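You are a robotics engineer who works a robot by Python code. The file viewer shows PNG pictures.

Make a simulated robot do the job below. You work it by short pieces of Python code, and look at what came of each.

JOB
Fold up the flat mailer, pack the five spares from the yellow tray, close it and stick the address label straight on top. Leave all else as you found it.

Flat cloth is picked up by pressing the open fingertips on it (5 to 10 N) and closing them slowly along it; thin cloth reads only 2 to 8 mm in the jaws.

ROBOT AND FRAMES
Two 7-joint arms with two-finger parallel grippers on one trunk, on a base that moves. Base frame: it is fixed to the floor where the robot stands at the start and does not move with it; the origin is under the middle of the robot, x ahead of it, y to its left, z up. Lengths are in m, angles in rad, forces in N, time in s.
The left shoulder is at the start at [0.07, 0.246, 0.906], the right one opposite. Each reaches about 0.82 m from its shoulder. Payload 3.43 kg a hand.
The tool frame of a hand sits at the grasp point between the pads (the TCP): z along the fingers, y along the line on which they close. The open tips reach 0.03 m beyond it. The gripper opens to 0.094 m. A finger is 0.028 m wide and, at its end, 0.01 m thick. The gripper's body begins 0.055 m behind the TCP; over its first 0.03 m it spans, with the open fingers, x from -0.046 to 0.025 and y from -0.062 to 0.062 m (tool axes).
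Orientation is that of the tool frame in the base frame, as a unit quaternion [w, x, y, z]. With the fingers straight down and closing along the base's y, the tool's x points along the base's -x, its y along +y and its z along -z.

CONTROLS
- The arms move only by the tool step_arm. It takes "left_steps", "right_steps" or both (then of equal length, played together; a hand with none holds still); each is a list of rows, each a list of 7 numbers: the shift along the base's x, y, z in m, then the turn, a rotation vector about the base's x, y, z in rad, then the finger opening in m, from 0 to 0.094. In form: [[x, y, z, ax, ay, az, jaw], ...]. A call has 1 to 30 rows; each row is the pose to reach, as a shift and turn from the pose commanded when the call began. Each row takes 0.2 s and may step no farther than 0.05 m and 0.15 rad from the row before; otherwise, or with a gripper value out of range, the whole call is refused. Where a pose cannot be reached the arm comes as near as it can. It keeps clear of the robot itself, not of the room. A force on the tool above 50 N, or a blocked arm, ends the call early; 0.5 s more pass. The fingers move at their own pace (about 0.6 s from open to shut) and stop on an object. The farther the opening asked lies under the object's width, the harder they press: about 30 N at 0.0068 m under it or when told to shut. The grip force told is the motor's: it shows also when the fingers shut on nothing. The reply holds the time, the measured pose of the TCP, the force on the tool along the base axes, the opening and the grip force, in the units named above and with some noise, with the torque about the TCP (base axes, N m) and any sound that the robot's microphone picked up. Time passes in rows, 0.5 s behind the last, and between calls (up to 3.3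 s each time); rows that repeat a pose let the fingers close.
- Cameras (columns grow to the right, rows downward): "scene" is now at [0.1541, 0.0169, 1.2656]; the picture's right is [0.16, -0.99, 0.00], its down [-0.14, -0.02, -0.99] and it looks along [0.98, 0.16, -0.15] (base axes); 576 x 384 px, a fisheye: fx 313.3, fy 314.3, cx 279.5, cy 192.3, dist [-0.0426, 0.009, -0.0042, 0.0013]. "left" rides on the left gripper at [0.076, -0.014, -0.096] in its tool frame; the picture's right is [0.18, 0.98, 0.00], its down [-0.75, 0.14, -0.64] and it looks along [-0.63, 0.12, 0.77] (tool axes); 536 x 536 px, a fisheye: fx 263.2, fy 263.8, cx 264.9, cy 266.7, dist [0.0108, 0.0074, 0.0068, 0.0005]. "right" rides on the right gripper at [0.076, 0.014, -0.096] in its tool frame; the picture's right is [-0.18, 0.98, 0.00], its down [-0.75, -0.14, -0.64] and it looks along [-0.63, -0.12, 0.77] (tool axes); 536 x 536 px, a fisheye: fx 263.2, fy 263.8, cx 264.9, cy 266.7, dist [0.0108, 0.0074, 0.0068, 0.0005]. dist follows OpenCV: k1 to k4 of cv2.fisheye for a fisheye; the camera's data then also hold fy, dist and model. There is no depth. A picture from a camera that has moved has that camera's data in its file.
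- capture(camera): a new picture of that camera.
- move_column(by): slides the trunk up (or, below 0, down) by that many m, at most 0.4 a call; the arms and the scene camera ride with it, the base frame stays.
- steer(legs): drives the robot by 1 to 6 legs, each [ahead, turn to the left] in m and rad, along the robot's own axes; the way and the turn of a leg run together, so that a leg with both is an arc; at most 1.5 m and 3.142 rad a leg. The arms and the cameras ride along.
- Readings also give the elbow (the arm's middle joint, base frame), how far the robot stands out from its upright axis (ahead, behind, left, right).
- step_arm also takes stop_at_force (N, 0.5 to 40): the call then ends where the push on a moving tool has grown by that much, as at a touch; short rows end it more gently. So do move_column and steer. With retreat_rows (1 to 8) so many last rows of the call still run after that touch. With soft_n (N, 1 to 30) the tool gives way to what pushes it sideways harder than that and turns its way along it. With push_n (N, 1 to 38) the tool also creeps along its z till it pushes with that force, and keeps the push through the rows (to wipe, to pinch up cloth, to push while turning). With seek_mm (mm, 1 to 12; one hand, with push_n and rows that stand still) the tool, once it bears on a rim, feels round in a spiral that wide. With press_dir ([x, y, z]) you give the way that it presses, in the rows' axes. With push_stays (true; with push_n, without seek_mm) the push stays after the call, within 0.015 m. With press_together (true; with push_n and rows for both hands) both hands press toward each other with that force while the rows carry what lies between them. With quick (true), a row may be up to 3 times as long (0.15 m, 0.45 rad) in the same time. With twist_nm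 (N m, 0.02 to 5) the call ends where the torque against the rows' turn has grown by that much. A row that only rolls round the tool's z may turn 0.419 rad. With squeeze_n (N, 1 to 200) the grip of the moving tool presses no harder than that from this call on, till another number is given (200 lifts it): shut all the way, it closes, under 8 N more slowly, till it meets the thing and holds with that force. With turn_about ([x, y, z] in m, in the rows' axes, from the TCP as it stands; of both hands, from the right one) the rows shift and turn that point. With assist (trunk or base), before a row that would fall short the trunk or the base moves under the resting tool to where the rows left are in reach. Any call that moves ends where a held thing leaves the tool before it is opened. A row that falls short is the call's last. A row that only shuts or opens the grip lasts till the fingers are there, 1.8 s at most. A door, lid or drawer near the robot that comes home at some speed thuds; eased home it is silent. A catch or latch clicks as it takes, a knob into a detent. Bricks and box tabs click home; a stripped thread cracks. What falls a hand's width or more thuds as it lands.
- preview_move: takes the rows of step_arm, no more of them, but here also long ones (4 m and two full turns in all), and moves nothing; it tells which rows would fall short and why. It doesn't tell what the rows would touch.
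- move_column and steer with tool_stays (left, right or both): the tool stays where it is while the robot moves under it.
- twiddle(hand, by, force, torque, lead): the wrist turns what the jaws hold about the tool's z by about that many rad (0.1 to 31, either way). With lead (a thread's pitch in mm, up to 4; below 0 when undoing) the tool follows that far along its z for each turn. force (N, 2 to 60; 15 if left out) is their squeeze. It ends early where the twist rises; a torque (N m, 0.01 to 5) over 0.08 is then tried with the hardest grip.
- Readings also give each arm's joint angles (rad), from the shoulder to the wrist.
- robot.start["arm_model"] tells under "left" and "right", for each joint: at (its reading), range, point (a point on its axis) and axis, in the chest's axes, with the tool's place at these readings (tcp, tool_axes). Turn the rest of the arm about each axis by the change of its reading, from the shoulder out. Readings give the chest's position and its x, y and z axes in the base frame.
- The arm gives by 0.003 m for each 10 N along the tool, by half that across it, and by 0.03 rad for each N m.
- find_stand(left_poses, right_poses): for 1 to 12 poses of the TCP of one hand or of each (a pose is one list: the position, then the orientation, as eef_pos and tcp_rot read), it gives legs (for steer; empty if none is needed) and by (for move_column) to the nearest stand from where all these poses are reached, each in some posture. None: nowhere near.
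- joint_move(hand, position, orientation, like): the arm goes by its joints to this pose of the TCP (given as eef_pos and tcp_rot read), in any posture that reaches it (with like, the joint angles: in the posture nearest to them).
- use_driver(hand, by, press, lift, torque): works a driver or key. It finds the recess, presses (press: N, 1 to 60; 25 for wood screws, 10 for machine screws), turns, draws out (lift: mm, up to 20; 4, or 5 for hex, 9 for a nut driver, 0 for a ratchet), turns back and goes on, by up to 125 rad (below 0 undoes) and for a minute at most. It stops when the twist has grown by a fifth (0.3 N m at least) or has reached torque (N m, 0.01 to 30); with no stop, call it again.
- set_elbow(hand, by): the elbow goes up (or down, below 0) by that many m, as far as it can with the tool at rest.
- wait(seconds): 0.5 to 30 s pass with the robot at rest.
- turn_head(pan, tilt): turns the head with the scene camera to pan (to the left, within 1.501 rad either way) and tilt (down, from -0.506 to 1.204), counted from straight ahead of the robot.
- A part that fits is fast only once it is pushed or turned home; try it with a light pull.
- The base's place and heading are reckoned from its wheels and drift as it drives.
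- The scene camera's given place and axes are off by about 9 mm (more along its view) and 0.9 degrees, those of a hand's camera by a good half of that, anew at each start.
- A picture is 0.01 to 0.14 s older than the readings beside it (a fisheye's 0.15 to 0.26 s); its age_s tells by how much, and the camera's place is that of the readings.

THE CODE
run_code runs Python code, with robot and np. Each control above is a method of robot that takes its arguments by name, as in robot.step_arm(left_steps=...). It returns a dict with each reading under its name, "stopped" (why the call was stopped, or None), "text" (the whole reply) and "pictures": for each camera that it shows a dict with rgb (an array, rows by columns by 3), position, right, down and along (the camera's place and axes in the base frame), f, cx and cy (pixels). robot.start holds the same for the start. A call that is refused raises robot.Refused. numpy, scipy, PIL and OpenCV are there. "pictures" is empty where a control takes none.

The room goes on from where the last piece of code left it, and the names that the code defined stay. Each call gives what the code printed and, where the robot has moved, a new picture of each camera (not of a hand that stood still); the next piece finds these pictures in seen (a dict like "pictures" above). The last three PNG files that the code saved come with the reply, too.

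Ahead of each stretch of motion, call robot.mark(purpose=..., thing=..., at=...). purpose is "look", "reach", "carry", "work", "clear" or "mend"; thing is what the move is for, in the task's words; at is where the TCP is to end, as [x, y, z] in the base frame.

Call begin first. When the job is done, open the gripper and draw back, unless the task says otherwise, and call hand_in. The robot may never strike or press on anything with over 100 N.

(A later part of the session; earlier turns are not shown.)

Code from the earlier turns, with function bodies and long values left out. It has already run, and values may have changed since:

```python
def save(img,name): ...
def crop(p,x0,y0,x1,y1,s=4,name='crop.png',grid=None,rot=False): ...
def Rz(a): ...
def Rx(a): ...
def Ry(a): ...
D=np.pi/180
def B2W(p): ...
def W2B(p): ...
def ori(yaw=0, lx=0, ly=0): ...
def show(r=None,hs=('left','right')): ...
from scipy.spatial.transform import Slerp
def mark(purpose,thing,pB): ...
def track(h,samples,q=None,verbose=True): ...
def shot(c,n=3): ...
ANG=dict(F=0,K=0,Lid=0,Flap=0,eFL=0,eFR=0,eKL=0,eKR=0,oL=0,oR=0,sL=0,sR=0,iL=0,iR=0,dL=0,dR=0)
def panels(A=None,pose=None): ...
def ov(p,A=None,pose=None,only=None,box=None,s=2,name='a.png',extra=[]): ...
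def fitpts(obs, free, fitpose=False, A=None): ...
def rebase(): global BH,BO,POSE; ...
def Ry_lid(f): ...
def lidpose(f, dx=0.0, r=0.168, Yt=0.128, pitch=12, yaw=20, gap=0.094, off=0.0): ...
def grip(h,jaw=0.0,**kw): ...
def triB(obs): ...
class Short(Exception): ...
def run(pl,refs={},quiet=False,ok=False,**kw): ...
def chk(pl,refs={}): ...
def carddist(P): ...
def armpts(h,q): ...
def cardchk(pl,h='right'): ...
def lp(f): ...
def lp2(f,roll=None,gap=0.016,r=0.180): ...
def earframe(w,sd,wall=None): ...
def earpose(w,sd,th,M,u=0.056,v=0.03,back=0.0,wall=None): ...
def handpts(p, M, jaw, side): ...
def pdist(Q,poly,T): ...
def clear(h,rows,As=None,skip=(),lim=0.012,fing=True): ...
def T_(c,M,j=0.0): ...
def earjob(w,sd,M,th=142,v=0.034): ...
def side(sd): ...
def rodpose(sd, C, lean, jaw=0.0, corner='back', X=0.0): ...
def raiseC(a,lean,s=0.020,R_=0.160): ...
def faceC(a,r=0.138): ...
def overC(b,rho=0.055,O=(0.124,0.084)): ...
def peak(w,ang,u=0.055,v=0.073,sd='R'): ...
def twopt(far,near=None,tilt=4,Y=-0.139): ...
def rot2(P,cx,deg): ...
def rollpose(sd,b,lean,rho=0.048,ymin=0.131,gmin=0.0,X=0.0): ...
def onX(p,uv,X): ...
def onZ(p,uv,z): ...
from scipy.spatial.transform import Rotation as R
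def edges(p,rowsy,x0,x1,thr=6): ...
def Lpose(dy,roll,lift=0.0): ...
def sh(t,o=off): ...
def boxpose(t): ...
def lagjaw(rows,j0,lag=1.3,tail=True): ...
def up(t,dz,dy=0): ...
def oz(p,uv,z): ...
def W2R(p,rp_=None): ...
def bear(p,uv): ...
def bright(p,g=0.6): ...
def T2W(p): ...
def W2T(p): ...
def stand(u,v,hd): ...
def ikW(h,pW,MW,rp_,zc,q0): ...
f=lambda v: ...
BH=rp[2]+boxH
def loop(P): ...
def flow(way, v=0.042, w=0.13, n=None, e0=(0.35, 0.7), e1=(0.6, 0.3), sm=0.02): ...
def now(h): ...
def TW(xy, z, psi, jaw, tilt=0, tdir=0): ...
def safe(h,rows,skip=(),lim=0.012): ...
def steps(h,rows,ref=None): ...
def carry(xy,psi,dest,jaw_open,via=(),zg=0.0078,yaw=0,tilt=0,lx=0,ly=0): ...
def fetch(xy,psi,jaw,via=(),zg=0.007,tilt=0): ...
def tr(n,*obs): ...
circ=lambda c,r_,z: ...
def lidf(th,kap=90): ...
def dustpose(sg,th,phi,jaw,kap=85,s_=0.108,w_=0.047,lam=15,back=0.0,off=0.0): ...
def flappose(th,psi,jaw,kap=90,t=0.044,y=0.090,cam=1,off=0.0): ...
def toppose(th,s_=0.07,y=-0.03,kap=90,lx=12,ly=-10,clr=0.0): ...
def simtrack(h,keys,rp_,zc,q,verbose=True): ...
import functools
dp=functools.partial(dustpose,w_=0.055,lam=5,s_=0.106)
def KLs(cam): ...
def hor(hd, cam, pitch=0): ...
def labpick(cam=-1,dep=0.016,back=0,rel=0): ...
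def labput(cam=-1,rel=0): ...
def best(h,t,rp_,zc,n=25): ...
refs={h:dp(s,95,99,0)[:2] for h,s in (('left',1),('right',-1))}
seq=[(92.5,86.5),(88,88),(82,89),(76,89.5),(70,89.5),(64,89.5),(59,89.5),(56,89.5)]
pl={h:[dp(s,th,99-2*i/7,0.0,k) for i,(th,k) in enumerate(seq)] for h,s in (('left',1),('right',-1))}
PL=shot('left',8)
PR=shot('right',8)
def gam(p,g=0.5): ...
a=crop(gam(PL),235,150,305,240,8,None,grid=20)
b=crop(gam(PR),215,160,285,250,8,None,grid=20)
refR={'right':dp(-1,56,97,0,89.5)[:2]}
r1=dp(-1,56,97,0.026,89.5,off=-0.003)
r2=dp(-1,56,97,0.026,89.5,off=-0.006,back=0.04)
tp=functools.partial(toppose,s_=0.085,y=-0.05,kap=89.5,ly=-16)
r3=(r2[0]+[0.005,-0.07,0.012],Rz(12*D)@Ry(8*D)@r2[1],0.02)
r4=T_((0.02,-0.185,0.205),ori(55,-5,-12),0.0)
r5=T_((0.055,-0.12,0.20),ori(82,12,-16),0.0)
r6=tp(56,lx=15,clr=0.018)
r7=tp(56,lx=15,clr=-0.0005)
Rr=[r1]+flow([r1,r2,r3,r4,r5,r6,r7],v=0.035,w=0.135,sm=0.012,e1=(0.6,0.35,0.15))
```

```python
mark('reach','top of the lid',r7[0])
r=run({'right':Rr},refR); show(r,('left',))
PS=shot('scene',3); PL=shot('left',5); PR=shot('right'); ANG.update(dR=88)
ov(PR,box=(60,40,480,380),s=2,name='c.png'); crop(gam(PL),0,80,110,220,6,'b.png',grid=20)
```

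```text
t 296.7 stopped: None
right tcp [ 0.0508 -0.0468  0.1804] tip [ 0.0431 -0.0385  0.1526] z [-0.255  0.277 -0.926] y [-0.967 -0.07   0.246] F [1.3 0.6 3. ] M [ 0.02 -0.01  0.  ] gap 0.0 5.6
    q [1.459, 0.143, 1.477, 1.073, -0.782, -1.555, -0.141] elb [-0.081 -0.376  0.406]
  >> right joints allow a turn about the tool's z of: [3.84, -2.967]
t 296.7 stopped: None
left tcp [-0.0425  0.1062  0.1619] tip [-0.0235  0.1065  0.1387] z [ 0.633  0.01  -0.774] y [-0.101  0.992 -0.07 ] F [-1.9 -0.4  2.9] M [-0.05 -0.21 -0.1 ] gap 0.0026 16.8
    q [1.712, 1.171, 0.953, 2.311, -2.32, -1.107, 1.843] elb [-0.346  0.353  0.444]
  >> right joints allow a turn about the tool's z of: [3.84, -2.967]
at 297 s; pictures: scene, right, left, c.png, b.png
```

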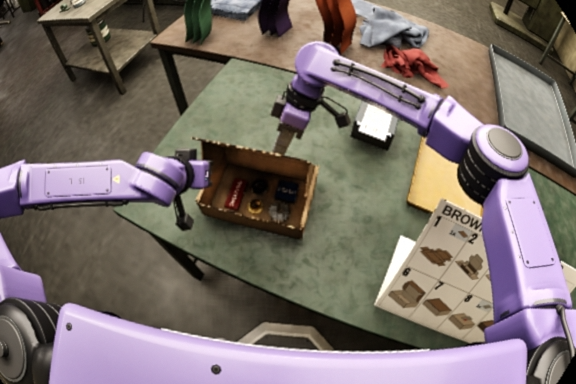

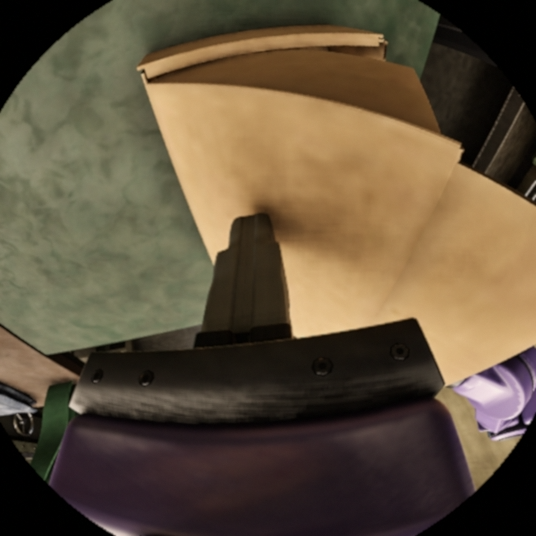

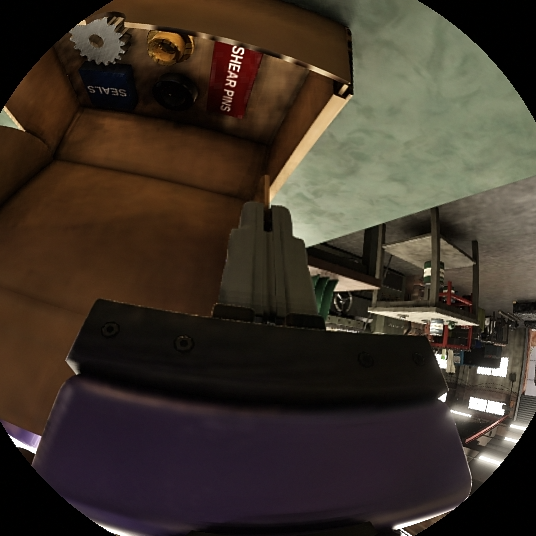

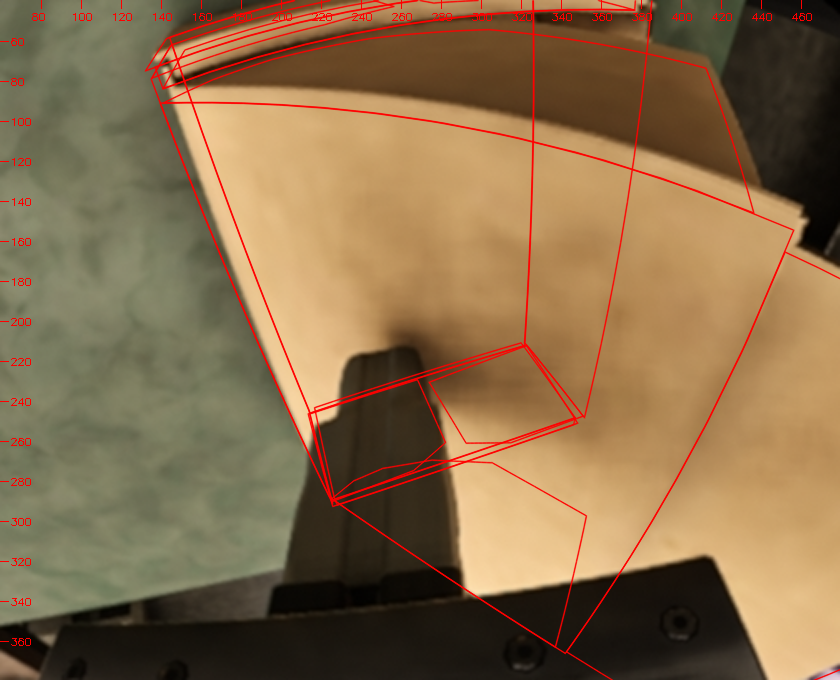

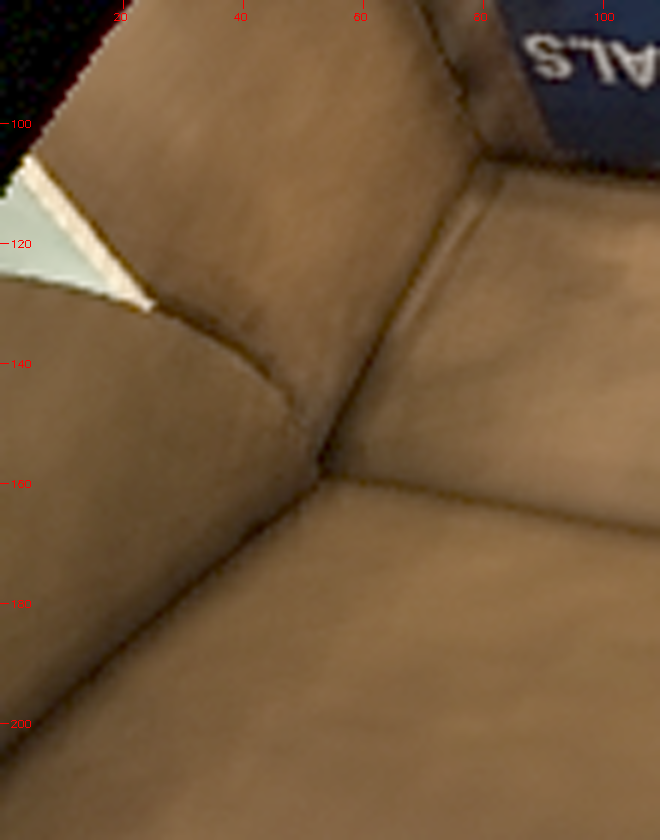

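```python
refs={'left':dp(1,56,97,0,89.5)[:2],'right':r7[:2]}
l1=dp(1,56,97,0.026,89.5,off=-0.003); l2=dp(1,56,97,0.026,89.5,off=-0.006,back=0.036)
l3=(l2[0]+[0.004,0.065,0.006],Rx(-12*D)@Ry(6*D)@l2[1],0.03)
TH1=34
l5=flappose(TH1,0,0.034,89.5,y=0.135)
Mmid=Slerp([0,1],R.from_matrix([l3[1],l5[1]]))(0.55).as_matrix()
l4=T_((-0.07,0.175,0.18),Mmid,0.034)
Lr=[l1]+flow([l1,l2,l3,l4,l5],v=0.035,w=0.135,sm=0.012); n=len(Lr)
ths=np.r_[[56]*5,56+(TH1-56)*(1-np.cos(np.linspace(0,np.pi,n-5-2)))/2,[TH1]*2]
Rr=[tp(t,lx=6+9*(t-TH1)/(56-TH1),clr=-0.0005) for t in ths]
As=[{'Lid':90.5-t,'dL':88,'dR':88} for t in ths]
clear('left',Lr,As,skip=('dL',),lim=0.012); clear('right',Rr,As,skip=('Lid',),lim=0.012)
pl={'left':Lr,'right':Rr}; print(n,steps('left',Lr,refs['left'])); cardchk(pl); chk(pl,refs); track('left',Lr)
print([round(float(pdist(handpts(*t,'left')[0],*panels(a)['dL']).min()),3) for t,a in zip(Lr,As)])
```

```text
row 0 ['body-Flap 0.010']
row 1 ['body-Flap 0.010']
row 2 ['body-Flap 0.008']
row 3 ['body-Flap 0.011']
18 (np.float64(0.03113290959638618), 0.13134196609998075)
card clearance from arm axis 0.134 max ik err 0.0002
left 0 [ 1.71  1.17  0.95  2.3  -2.31 -1.09  1.82] err 0.0001 elb [-0.34  0.35  0.45]
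left 3 [ 1.87  1.49  0.94  2.32 -1.93 -0.92  1.33] err 0.0000 elb [-0.43  0.37  0.44]
left 6 [ 1.9   1.55  0.95  2.09 -1.13 -0.89  0.72] err 0.0000 elb [-0.45  0.37  0.44]
left 9 [ 1.85  1.48  0.93  1.85 -0.45 -1.09  0.41] err 0.0000 elb [-0.43  0.37  0.44]
left 12 [ 1.73  1.34  0.91  1.63  0.11 -1.38  0.32] err 0.0000 elb [-0.39  0.37  0.44]
left 15 [ 1.54  1.19  0.92  1.46  0.58 -1.7   0.39] err 0.0000 elb [-0.35  0.36  0.42]
left 17 [ 1.48  1.15  0.93  1.42  0.72 -1.8   0.43] err 0.0002 elb [-0.34  0.35  0.41]
[0.005, 0.009, 0.001, 0.018, 0.032, 0.038, 0.042, 0.046, 0.049, 0.052, 0.053, 0.052, 0.05, 0.048, 0.046, 0.045, 0.044, 0.044]
at 297 s; pictures: scene
```

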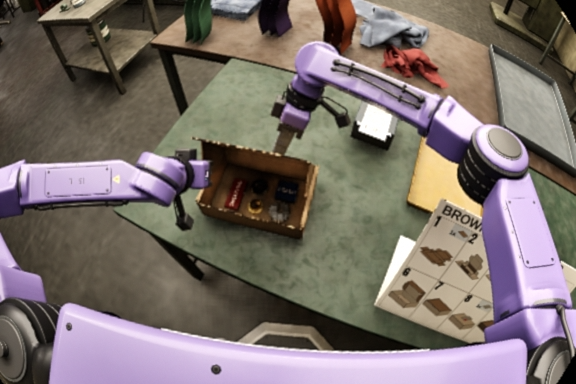

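```python
l2=dp(1,56,97,0.026,89.5,off=-0.004,back=0.048); l3=(l2[0]+[0.006,0.065,0.002],Rx(-12*D)@Ry(6*D)@l2[1],0.03)
Lr=[l1]+flow([l1,l2,l3,l4,l5],v=0.035,w=0.135,sm=0.008); n=len(Lr)
ths=np.r_[[56]*6,56+(TH1-56)*(1-np.cos(np.linspace(0,np.pi,n-6-2)))/2,[TH1]*2]
Rr=[tp(t,lx=6+9*(t-TH1)/(56-TH1),clr=-0.0005) for t in ths]
As=[{'Lid':90.5-t,'dL':88,'dR':88} for t in ths]
clear('left',Lr,As,skip=('dL',),lim=0.008)
print([round(float(pdist(handpts(*t,'left')[0],*panels(a)['dL']).min()),3) for t,a in zip(Lr,As)][:6])
pl={'left':Lr,'right':Rr}; chk(pl,refs)
mark('reach','front flap of the lid',l5[0])
r=run(pl,refs)
ANG.update(Lid=90.5-TH1,dL=88,dR=88)
PS=shot('scene',3); PL=shot('left',3); PR=shot('right')
ov(PL,s=2,name='b.png'); ov(PS,box=(160,100,380,280),s=5,name='a.png')
```

```text
[0.005, 0.006, 0.012, 0.014, 0.031, 0.038]
t 300.8 stopped: None
left tcp [-0.0857  0.1657  0.1941] tip [-0.0857  0.1357  0.1941] z [-0.003 -1.    -0.   ] y [-0.56   0.002 -0.829] F [-0.1  0.2  0. ] M [-0.01 -0.02  0.01] gap 0.0343 0.0
    q [1.478, 1.161, 0.942, 1.426, 0.707, -1.801, 0.443] elb [-0.345  0.352  0.408]
right tcp [ 0.0231 -0.0475  0.1599] tip [ 0.0202 -0.0389  0.1313] z [-0.099  0.285 -0.953] y [-0.995 -0.028  0.095] F [1.5 1.3 3.1] M [ 0.02 -0.02  0.02] gap 0.0 6.0
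    q [1.477, 0.243, 1.412, 1.368, -1.054, -1.335, 0.01] elb [-0.079 -0.408  0.41 ]
  >> left joints allow a turn about the tool's z of: [3.665, -2.793] | right joints allow a turn about the tool's z of: [3.84, -3.142]
at 301 s; pictures: scene, right, left, b.png, a.png
```

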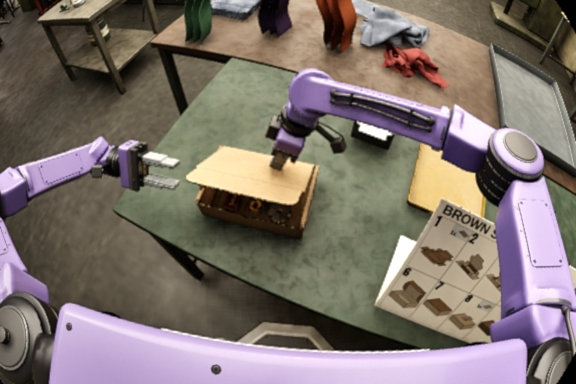

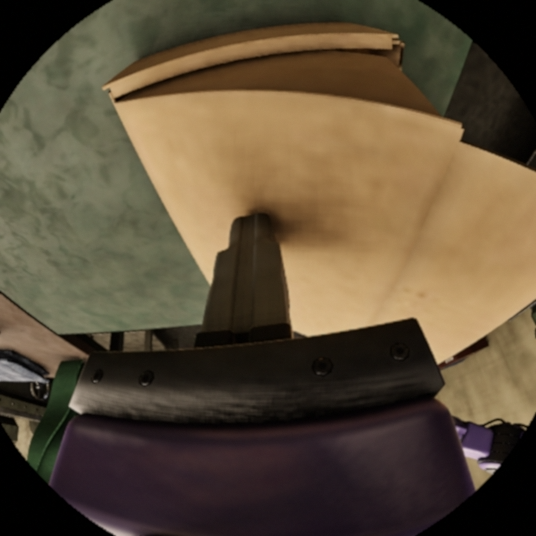

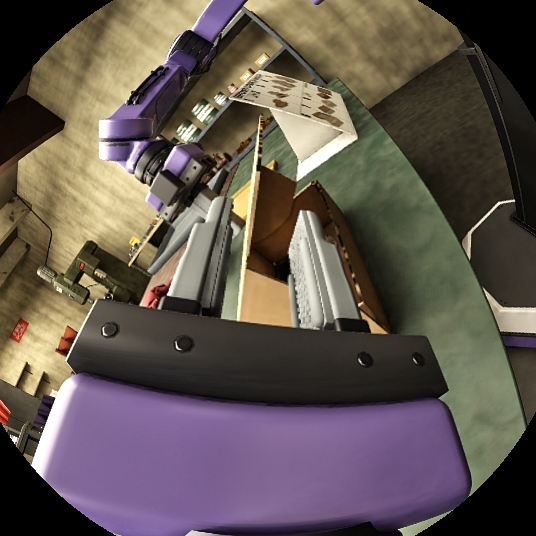

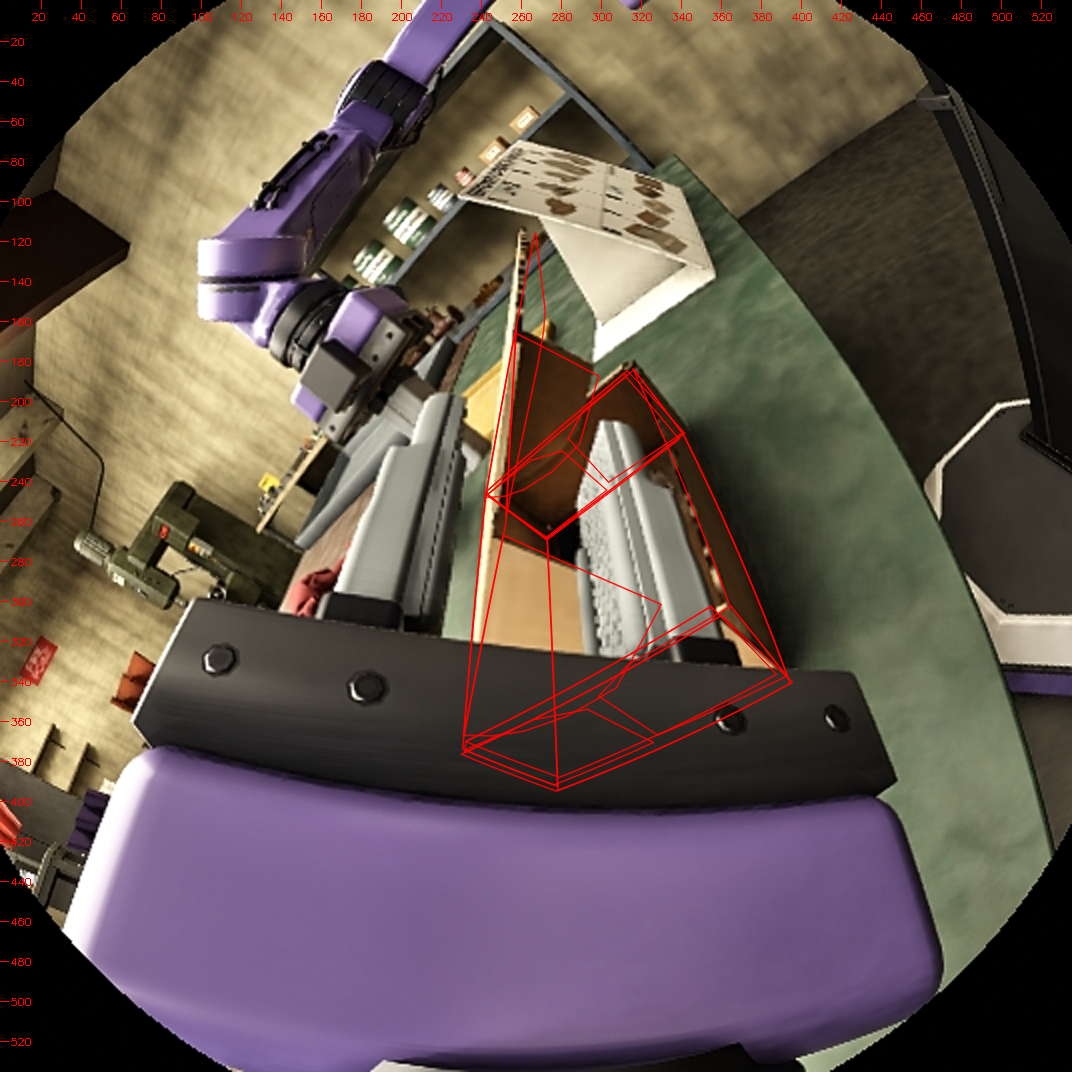

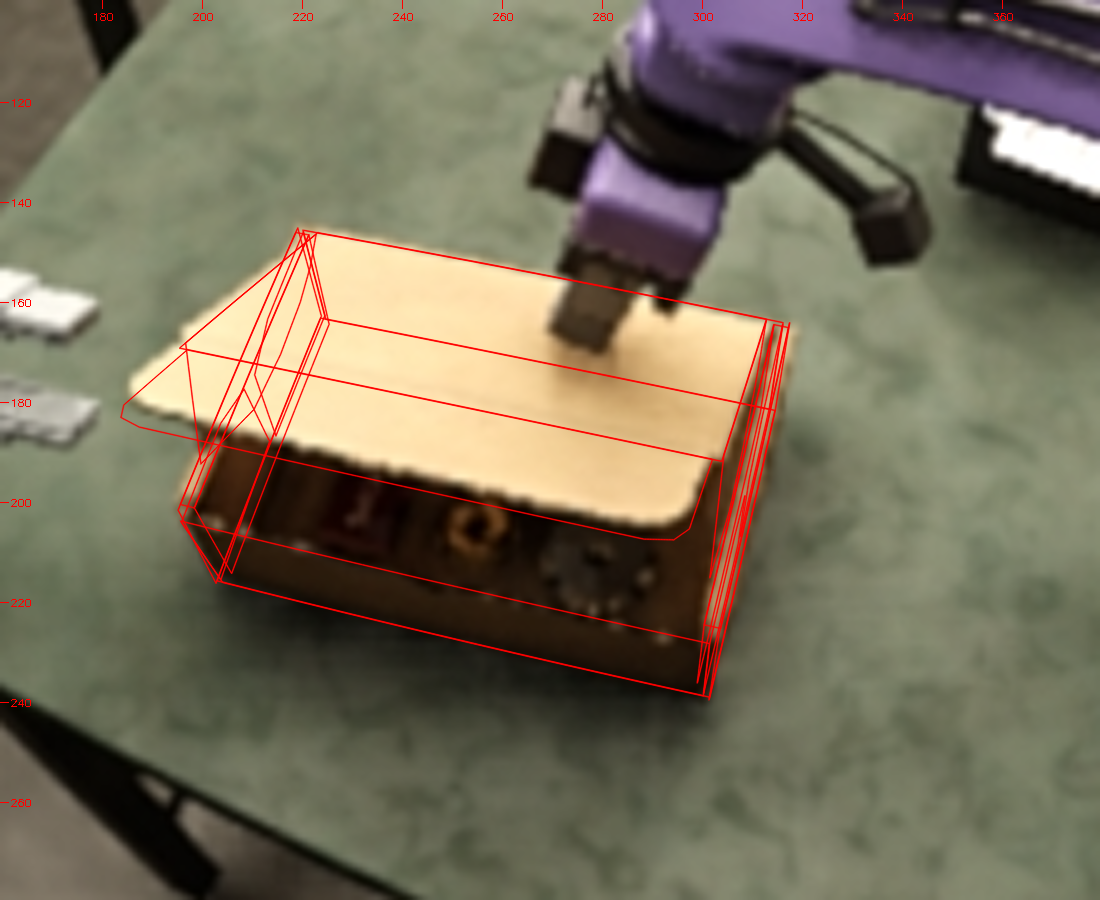

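```python
crop(gam(PL,0.7),220,100,400,350,4,'a.png',grid=10); crop(gam(PR,0.7),90,10,490,160,3,'b.png',grid=20)
```

```text
at 301 s; pictures: a.png, b.png
```

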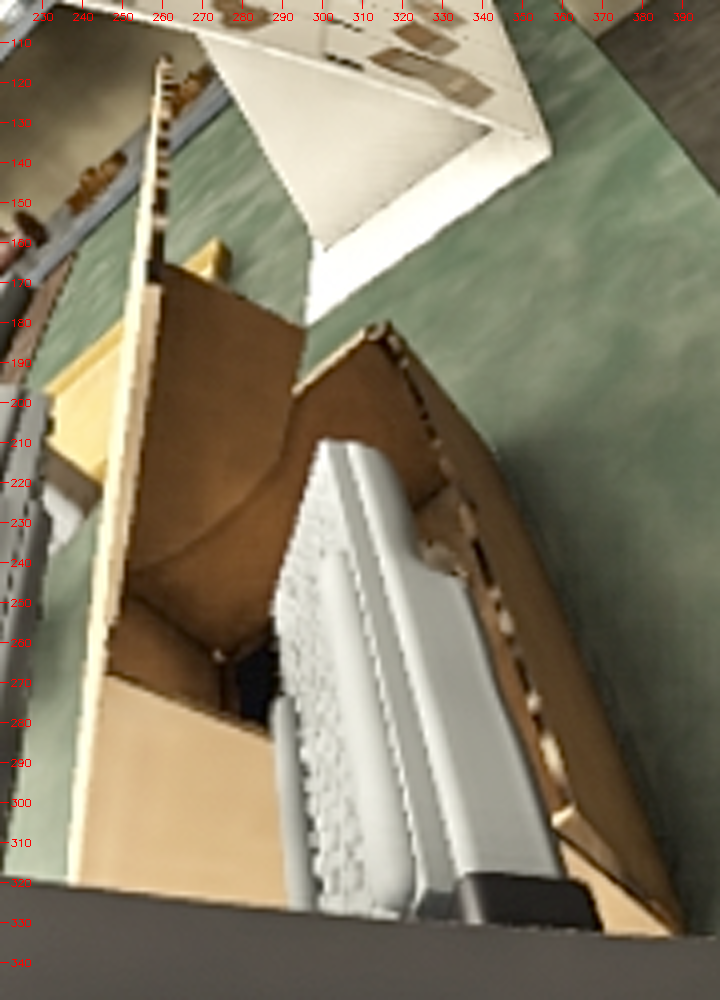

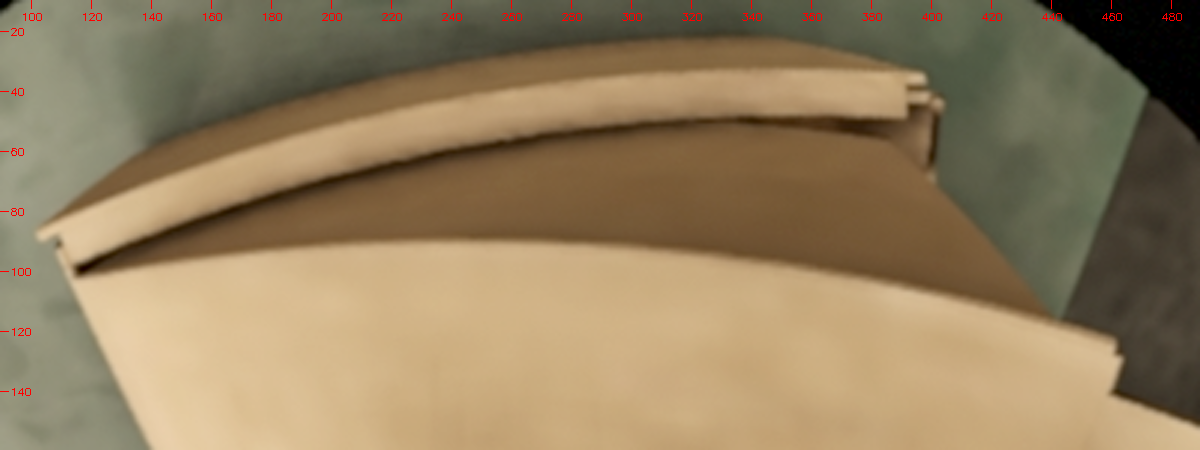

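```python
obsL=[(PL,'dR',5,(296,181)),(PL,'dR',6,(258,164)),(PL,'dL',6,(245,267)),(PL,'F',1,(316,181)),(PL,'F',2,(361,301)),(PL,'Flap',3,(260.5,114)),(PL,'base',0,(341,211))]
obsR=[(PR,'Lid',1,(464,129)),(PR,'dR',5,(385,56)),(PR,'Lid',0,(115,102)),(PR,'F',1,(402,43)),(PR,'oR',1,(397,35))]
x=fitpts(obsL,['Lid','F','Flap'],True)
x=fitpts(obsL+obsR,['K','Lid','F','Flap'],True)
A=dict(zip(['K','Lid','F','Flap'],x[:4])); ps=x[4:]*[.001,.001,D]
ov(PL,A,ps,box=(200,90,420,360),s=4,name='b.png'); ov(PS,A,ps,box=(160,100,380,280),s=5,name='a.png')
```

```text
{'Lid': np.float64(55.4), 'F': np.float64(84.8), 'Flap': np.float64(-5.0)} [ 0.3399 -5.9582 -1.6307] res [ 2.6  3.3 -1.5 -0.7 -0.7 -1.8  1.5  0.5 -0.8 -0.5  0.1 -0.9  1.1  3.4]
{'K': np.float64(90.6), 'Lid': np.float64(53.8), 'F': np.float64(85.8), 'Flap': np.float64(-3.5)} [ 0.3459 -2.3805 -1.029 ] res [ 2.3  3.4 -2.4 -0.4 -0.4 -1.4  0.5  2.1 -0.1  1.8  0.1 -1.   0.9  4.7
 -1.2 -2.6  4.5  1.1 -2.   2.4  1.3 -1.4  0.8  1.2]
at 301 s; pictures: b.png, a.png
```

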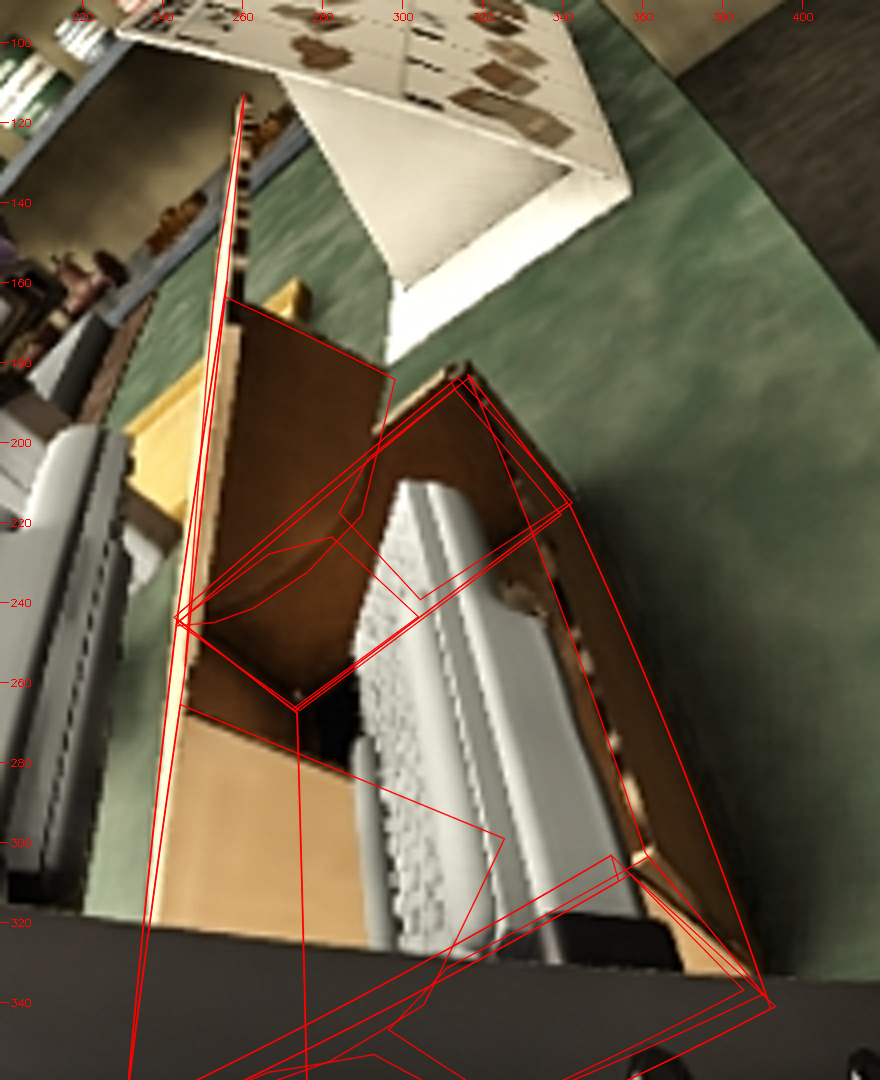

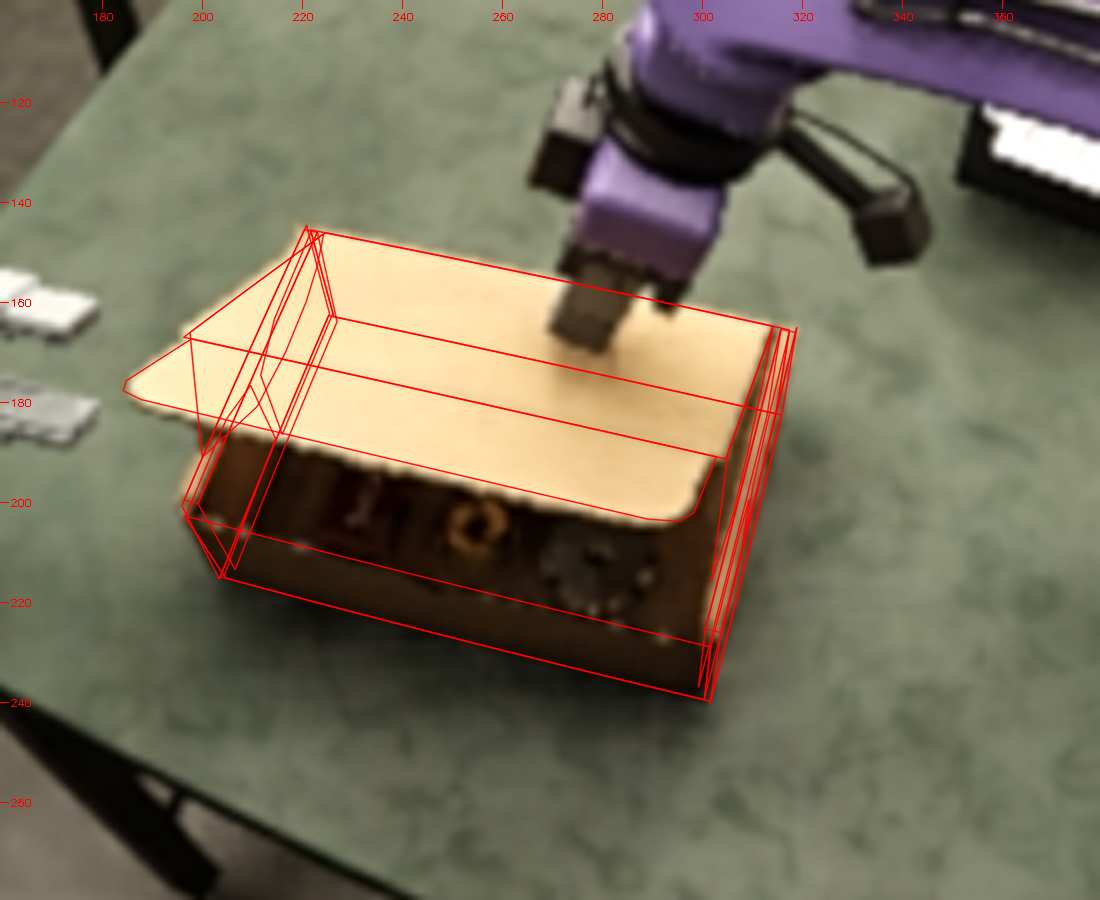

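```python
cR=Rr[-1]; 
Rw_=(B2W(cR[0]),Rz(BH)@cR[1])
POSE=np.array([0.0003,-0.002,-0.8*D]); rebase(); cR=(W2B(Rw_[0]),Rz(-BH)@Rw_[1],0.0)
ANG.update(K=90.3,Lid=54.1,F=85.5,Flap=-3.5)
fp=functools.partial(flappose,kap=90.3,t=0.045)
TH1=35.6
Lr=flow([now('left'),fp(TH1,-3.5,0.03,y=0.12),fp(TH1,-3.5,0.026,y=0.0935)],n=4,sm=0.003); Lr+=[fp(TH1,-3.5,0.0,y=0.0935)]
r=run({'left':Lr},squeeze_n=200)
psis=[0,7,15,23,31,39,47,55,63,71,79,87,94,99,102]
Lr=[fp(TH1,p_,0.0,y=0.0935) for p_ in psis]; refL={'left':fp(TH1,-3.5,0,y=0.0935)[:2]}
clear('left',Lr,[{'Flap':p_} for p_ in psis],skip=('Flap',),lim=0.006); chk({'left':Lr},refL); track('left',Lr)
```

```text
t 302.4 stopped: None
left tcp [-0.0834  0.1223  0.2002] tip [-0.0834  0.0923  0.2001] z [-0.001 -1.    -0.003] y [-0.627  0.003 -0.779] F [-0.4 -1.1  1.2] M [ 0.08 -0.1  -0.06] gap 0.0019 29.9
    q [1.518, 1.136, 0.923, 1.538, 0.656, -1.651, 0.464] elb [-0.341  0.347  0.413]
  >> left joints allow a turn about the tool's z of: [3.665, -2.793]
row 13 ['fing-dL 0.001']
row 14 ['fing-dL 0.001']
left 0 [ 1.51  1.14  0.93  1.53  0.66 -1.66  0.41] err 0.0000 elb [-0.34  0.35  0.41]
left 3 [ 1.42  1.14  0.99  1.51  0.63 -1.66 -0.01] err 0.0001 elb [-0.34  0.35  0.4 ]
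left 6 [ 1.33  1.11  1.05  1.46  0.63 -1.67 -0.44] err 0.0001 elb [-0.34  0.34  0.39]
left 9 [ 1.24  1.06  1.12  1.38  0.63 -1.7  -0.86] err 0.0001 elb [-0.33  0.34  0.38]
left 12 [ 1.17  1.    1.2   1.28  0.62 -1.74 -1.23] err 0.0001 elb [-0.32  0.33  0.36]
left 14 [ 1.15  0.98  1.23  1.25  0.62 -1.75 -1.36] err 0.0000 elb [-0.32  0.32  0.36]
at 302 s; pictures: scene, left
```

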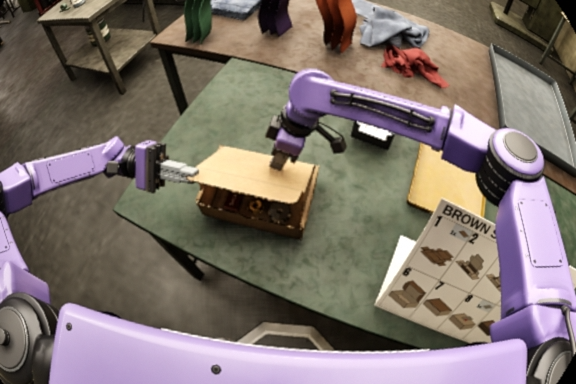

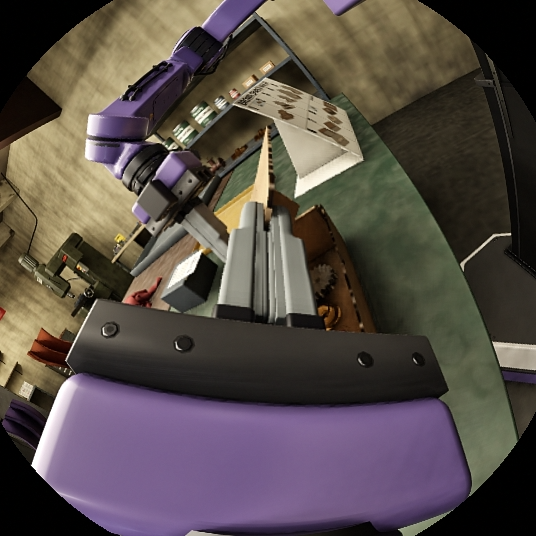

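```python
ths=[TH1]*11+[35,33.8,32.2,30.6,29.6]; psis=psis+[102]
Lr=[fp(t,p_,0.0,y=0.0935) for t,p_ in zip(ths,psis)]
tp=functools.partial(toppose,s_=0.085,y=-0.05,kap=90.3,ly=-16,lx=6)
dR_=cR[0]-tp(TH1)[0]; print(dR_)
Rr=[(tp(t)[0]+dR_,cR[1],0.0) for t in ths]
refs={'left':refL['left'],'right':cR[:2]}; pl={'left':Lr,'right':Rr}; chk(pl,refs)
mark('work','front flap of the lid',Lr[-1][0])
r=run(pl,refs); cL=Lr[-1]; cR=Rr[-1]
ANG.update(Lid=89.7-29.6,Flap=101)
PS=shot('scene',3); PL=shot('left',3); PR=shot('right')
ov(PL,s=2,name='b.png'); crop(gam(PS,.7),160,100,380,280,5,'a.png')
```

```text
[-0.0002  0.0023 -0.0023]
t 306.7 stopped: None
left tcp [-0.072   0.1229  0.115 ] tip [-0.0718  0.0929  0.1149] z [ 0.006 -1.    -0.001] y [ 0.95   0.006 -0.311] F [-0.4 -1.3 -0.1] M [0.21 0.41 0.05] gap 0.0019 29.8
    q [1.103, 0.965, 1.234, 1.22, 0.625, -1.751, -1.487] elb [-0.313  0.322  0.351]
right tcp [ 0.0183 -0.0451  0.1538] tip [ 0.0151 -0.0366  0.1252] z [-0.106  0.284 -0.953] y [-0.994 -0.041  0.098] F [-0.1  2.2  5.7] M [ 0.03  0.11 -0.02] gap 0.0 5.4
    q [1.466, 0.244, 1.4, 1.379, -1.068, -1.314, 0.01] elb [-0.074 -0.409  0.408]
  >> left joints allow a turn about the tool's z of: [1.745, -4.712] | right joints allow a turn about the tool's z of: [3.84, -3.142]
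at 307 s; pictures: scene, right, left, b.png, a.png
```

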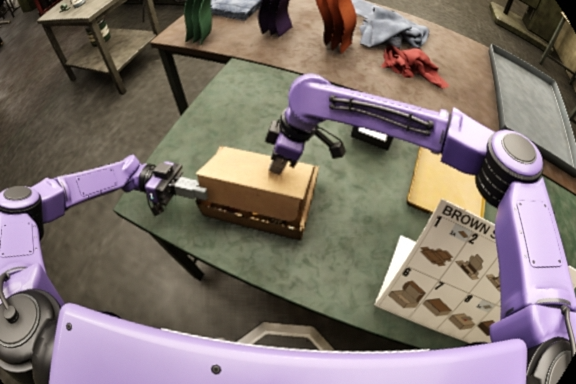

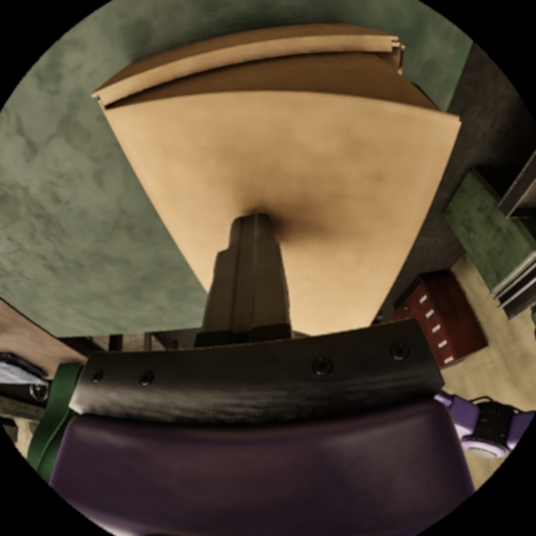

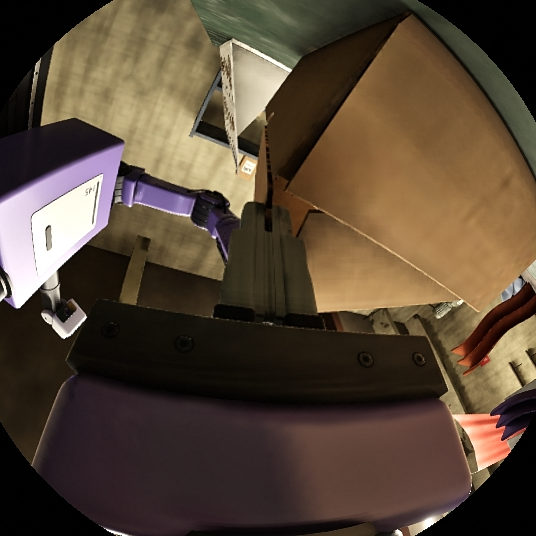

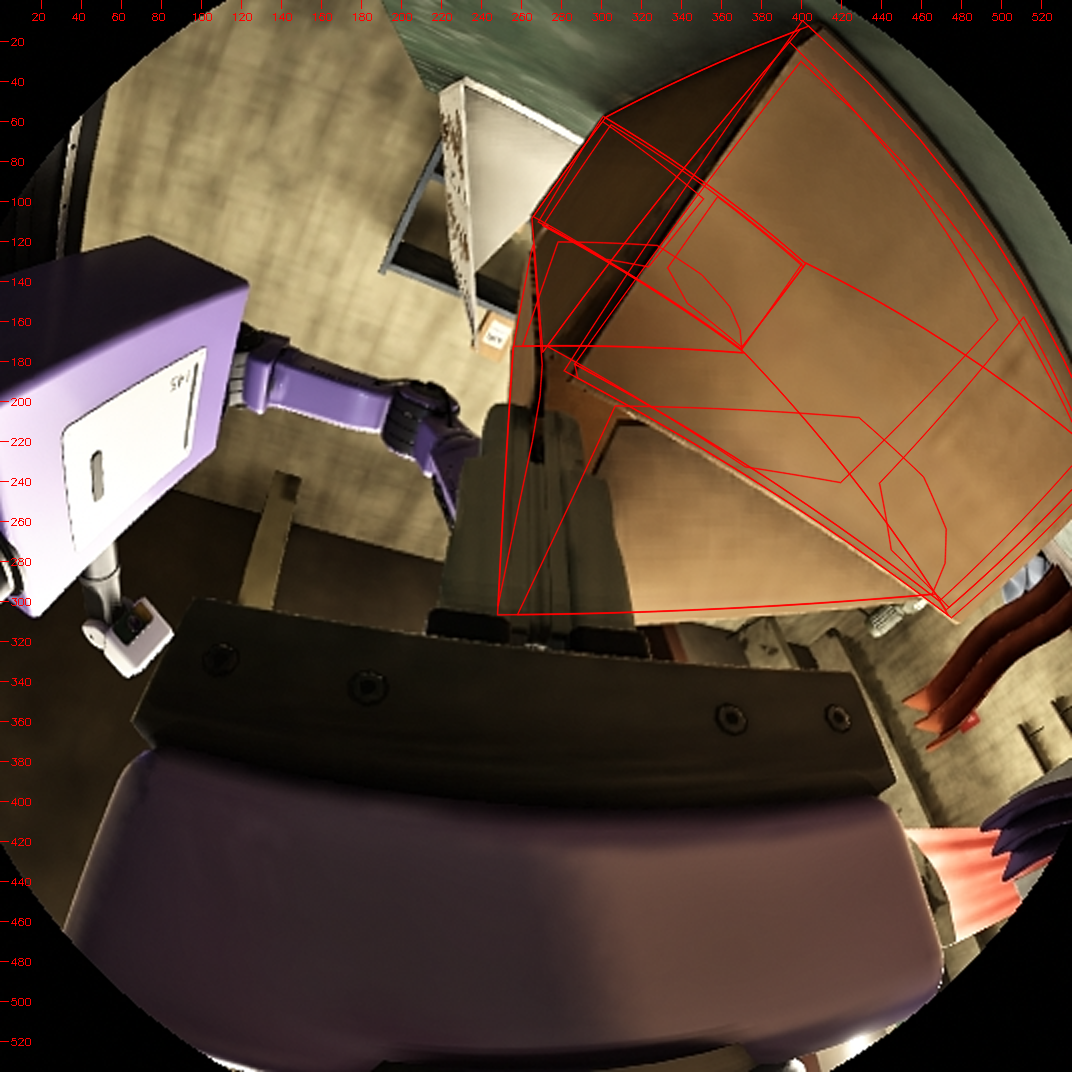

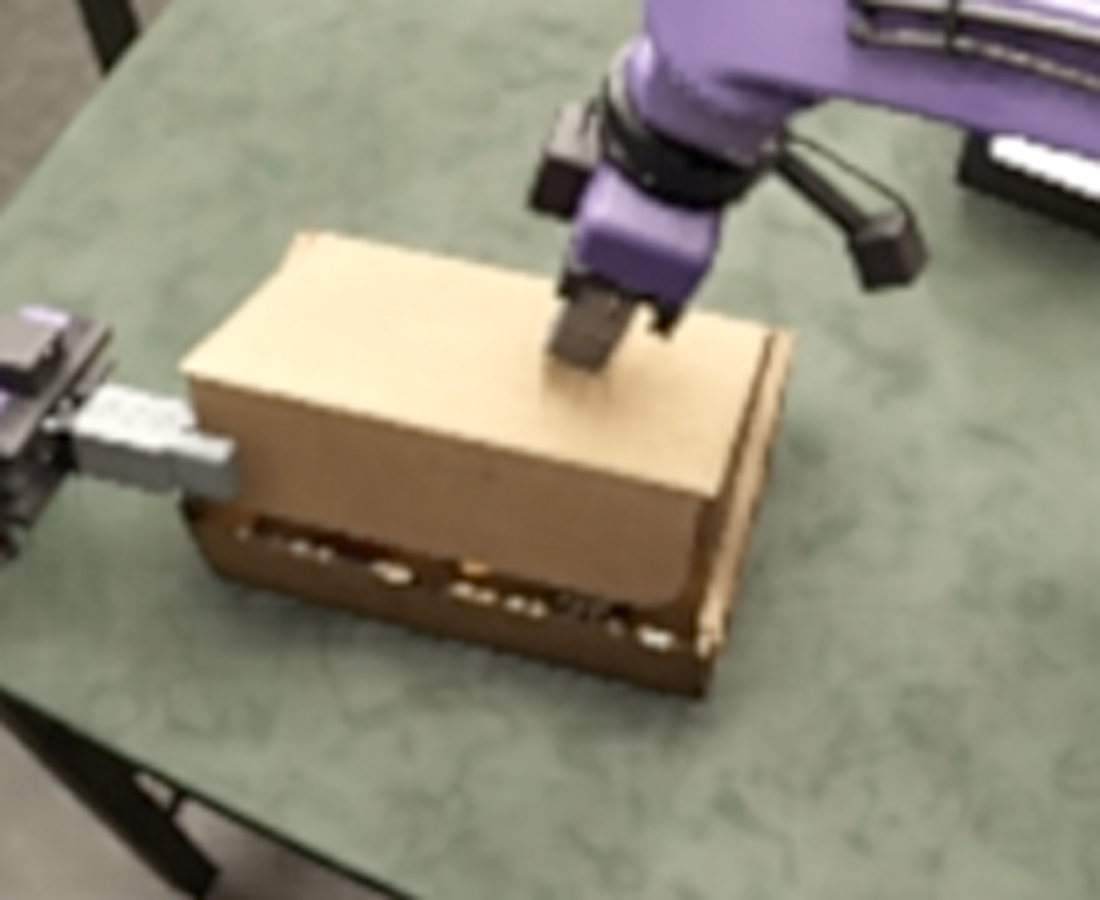

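```python
ths=[28.4,26.8,25.2,24.0,23.4]
Lr=[fp(t,102.5,0.0,y=0.0935) for t in ths]; Rr=[(tp(t)[0]+dR_+[0,0,0.0005],cR[1],0.0) for t in ths]
refs={'left':cL[:2],'right':cR[:2]}; pl={'left':Lr,'right':Rr}; chk(pl,refs)
r=run(pl,refs,stop_at_force=15); cL=Lr[-1]; cR=Rr[-1]
ANG.update(Lid=89.7-23.4,Flap=101)
PS=shot('scene',5); PL=shot('left',5); PR=shot('right')
crop(gam(PL,.5),230,80,330,240,6,'b.png',grid=10); crop(gam(PS,.6),180,140,330,260,7,'a.png'); crop(gam(PR,.6),360,15,480,135,6,'c.png')
```

```text
t 308.0 stopped: None
left tcp [-0.0741  0.123   0.0999] tip [-0.0739  0.093   0.0999] z [ 0.007 -1.     0.002] y [ 0.979  0.007 -0.205] F [ 1.4 -3.1 -0.7] M [0.13 0.6  0.28] gap 0.0019 30.0
    q [1.058, 0.932, 1.25, 1.162, 0.637, -1.78, -1.609] elb [-0.311  0.314  0.339]
right tcp [ 0.0136 -0.0454  0.1452] tip [ 0.0104 -0.0369  0.1166] z [-0.105  0.283 -0.953] y [-0.994 -0.042  0.097] F [-1.1  1.8  6.7] M [ 0.05  0.05 -0.01] gap 0.0 5.4
    q [1.459, 0.241, 1.388, 1.386, -1.086, -1.293, 0.014] elb [-0.076 -0.409  0.404]
  >> left joints allow a turn about the tool's z of: [1.571, -4.712] | right joints allow a turn about the tool's z of: [3.84, -3.142]
at 308 s; pictures: scene, right, left, b.png, a.png, c.png
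```

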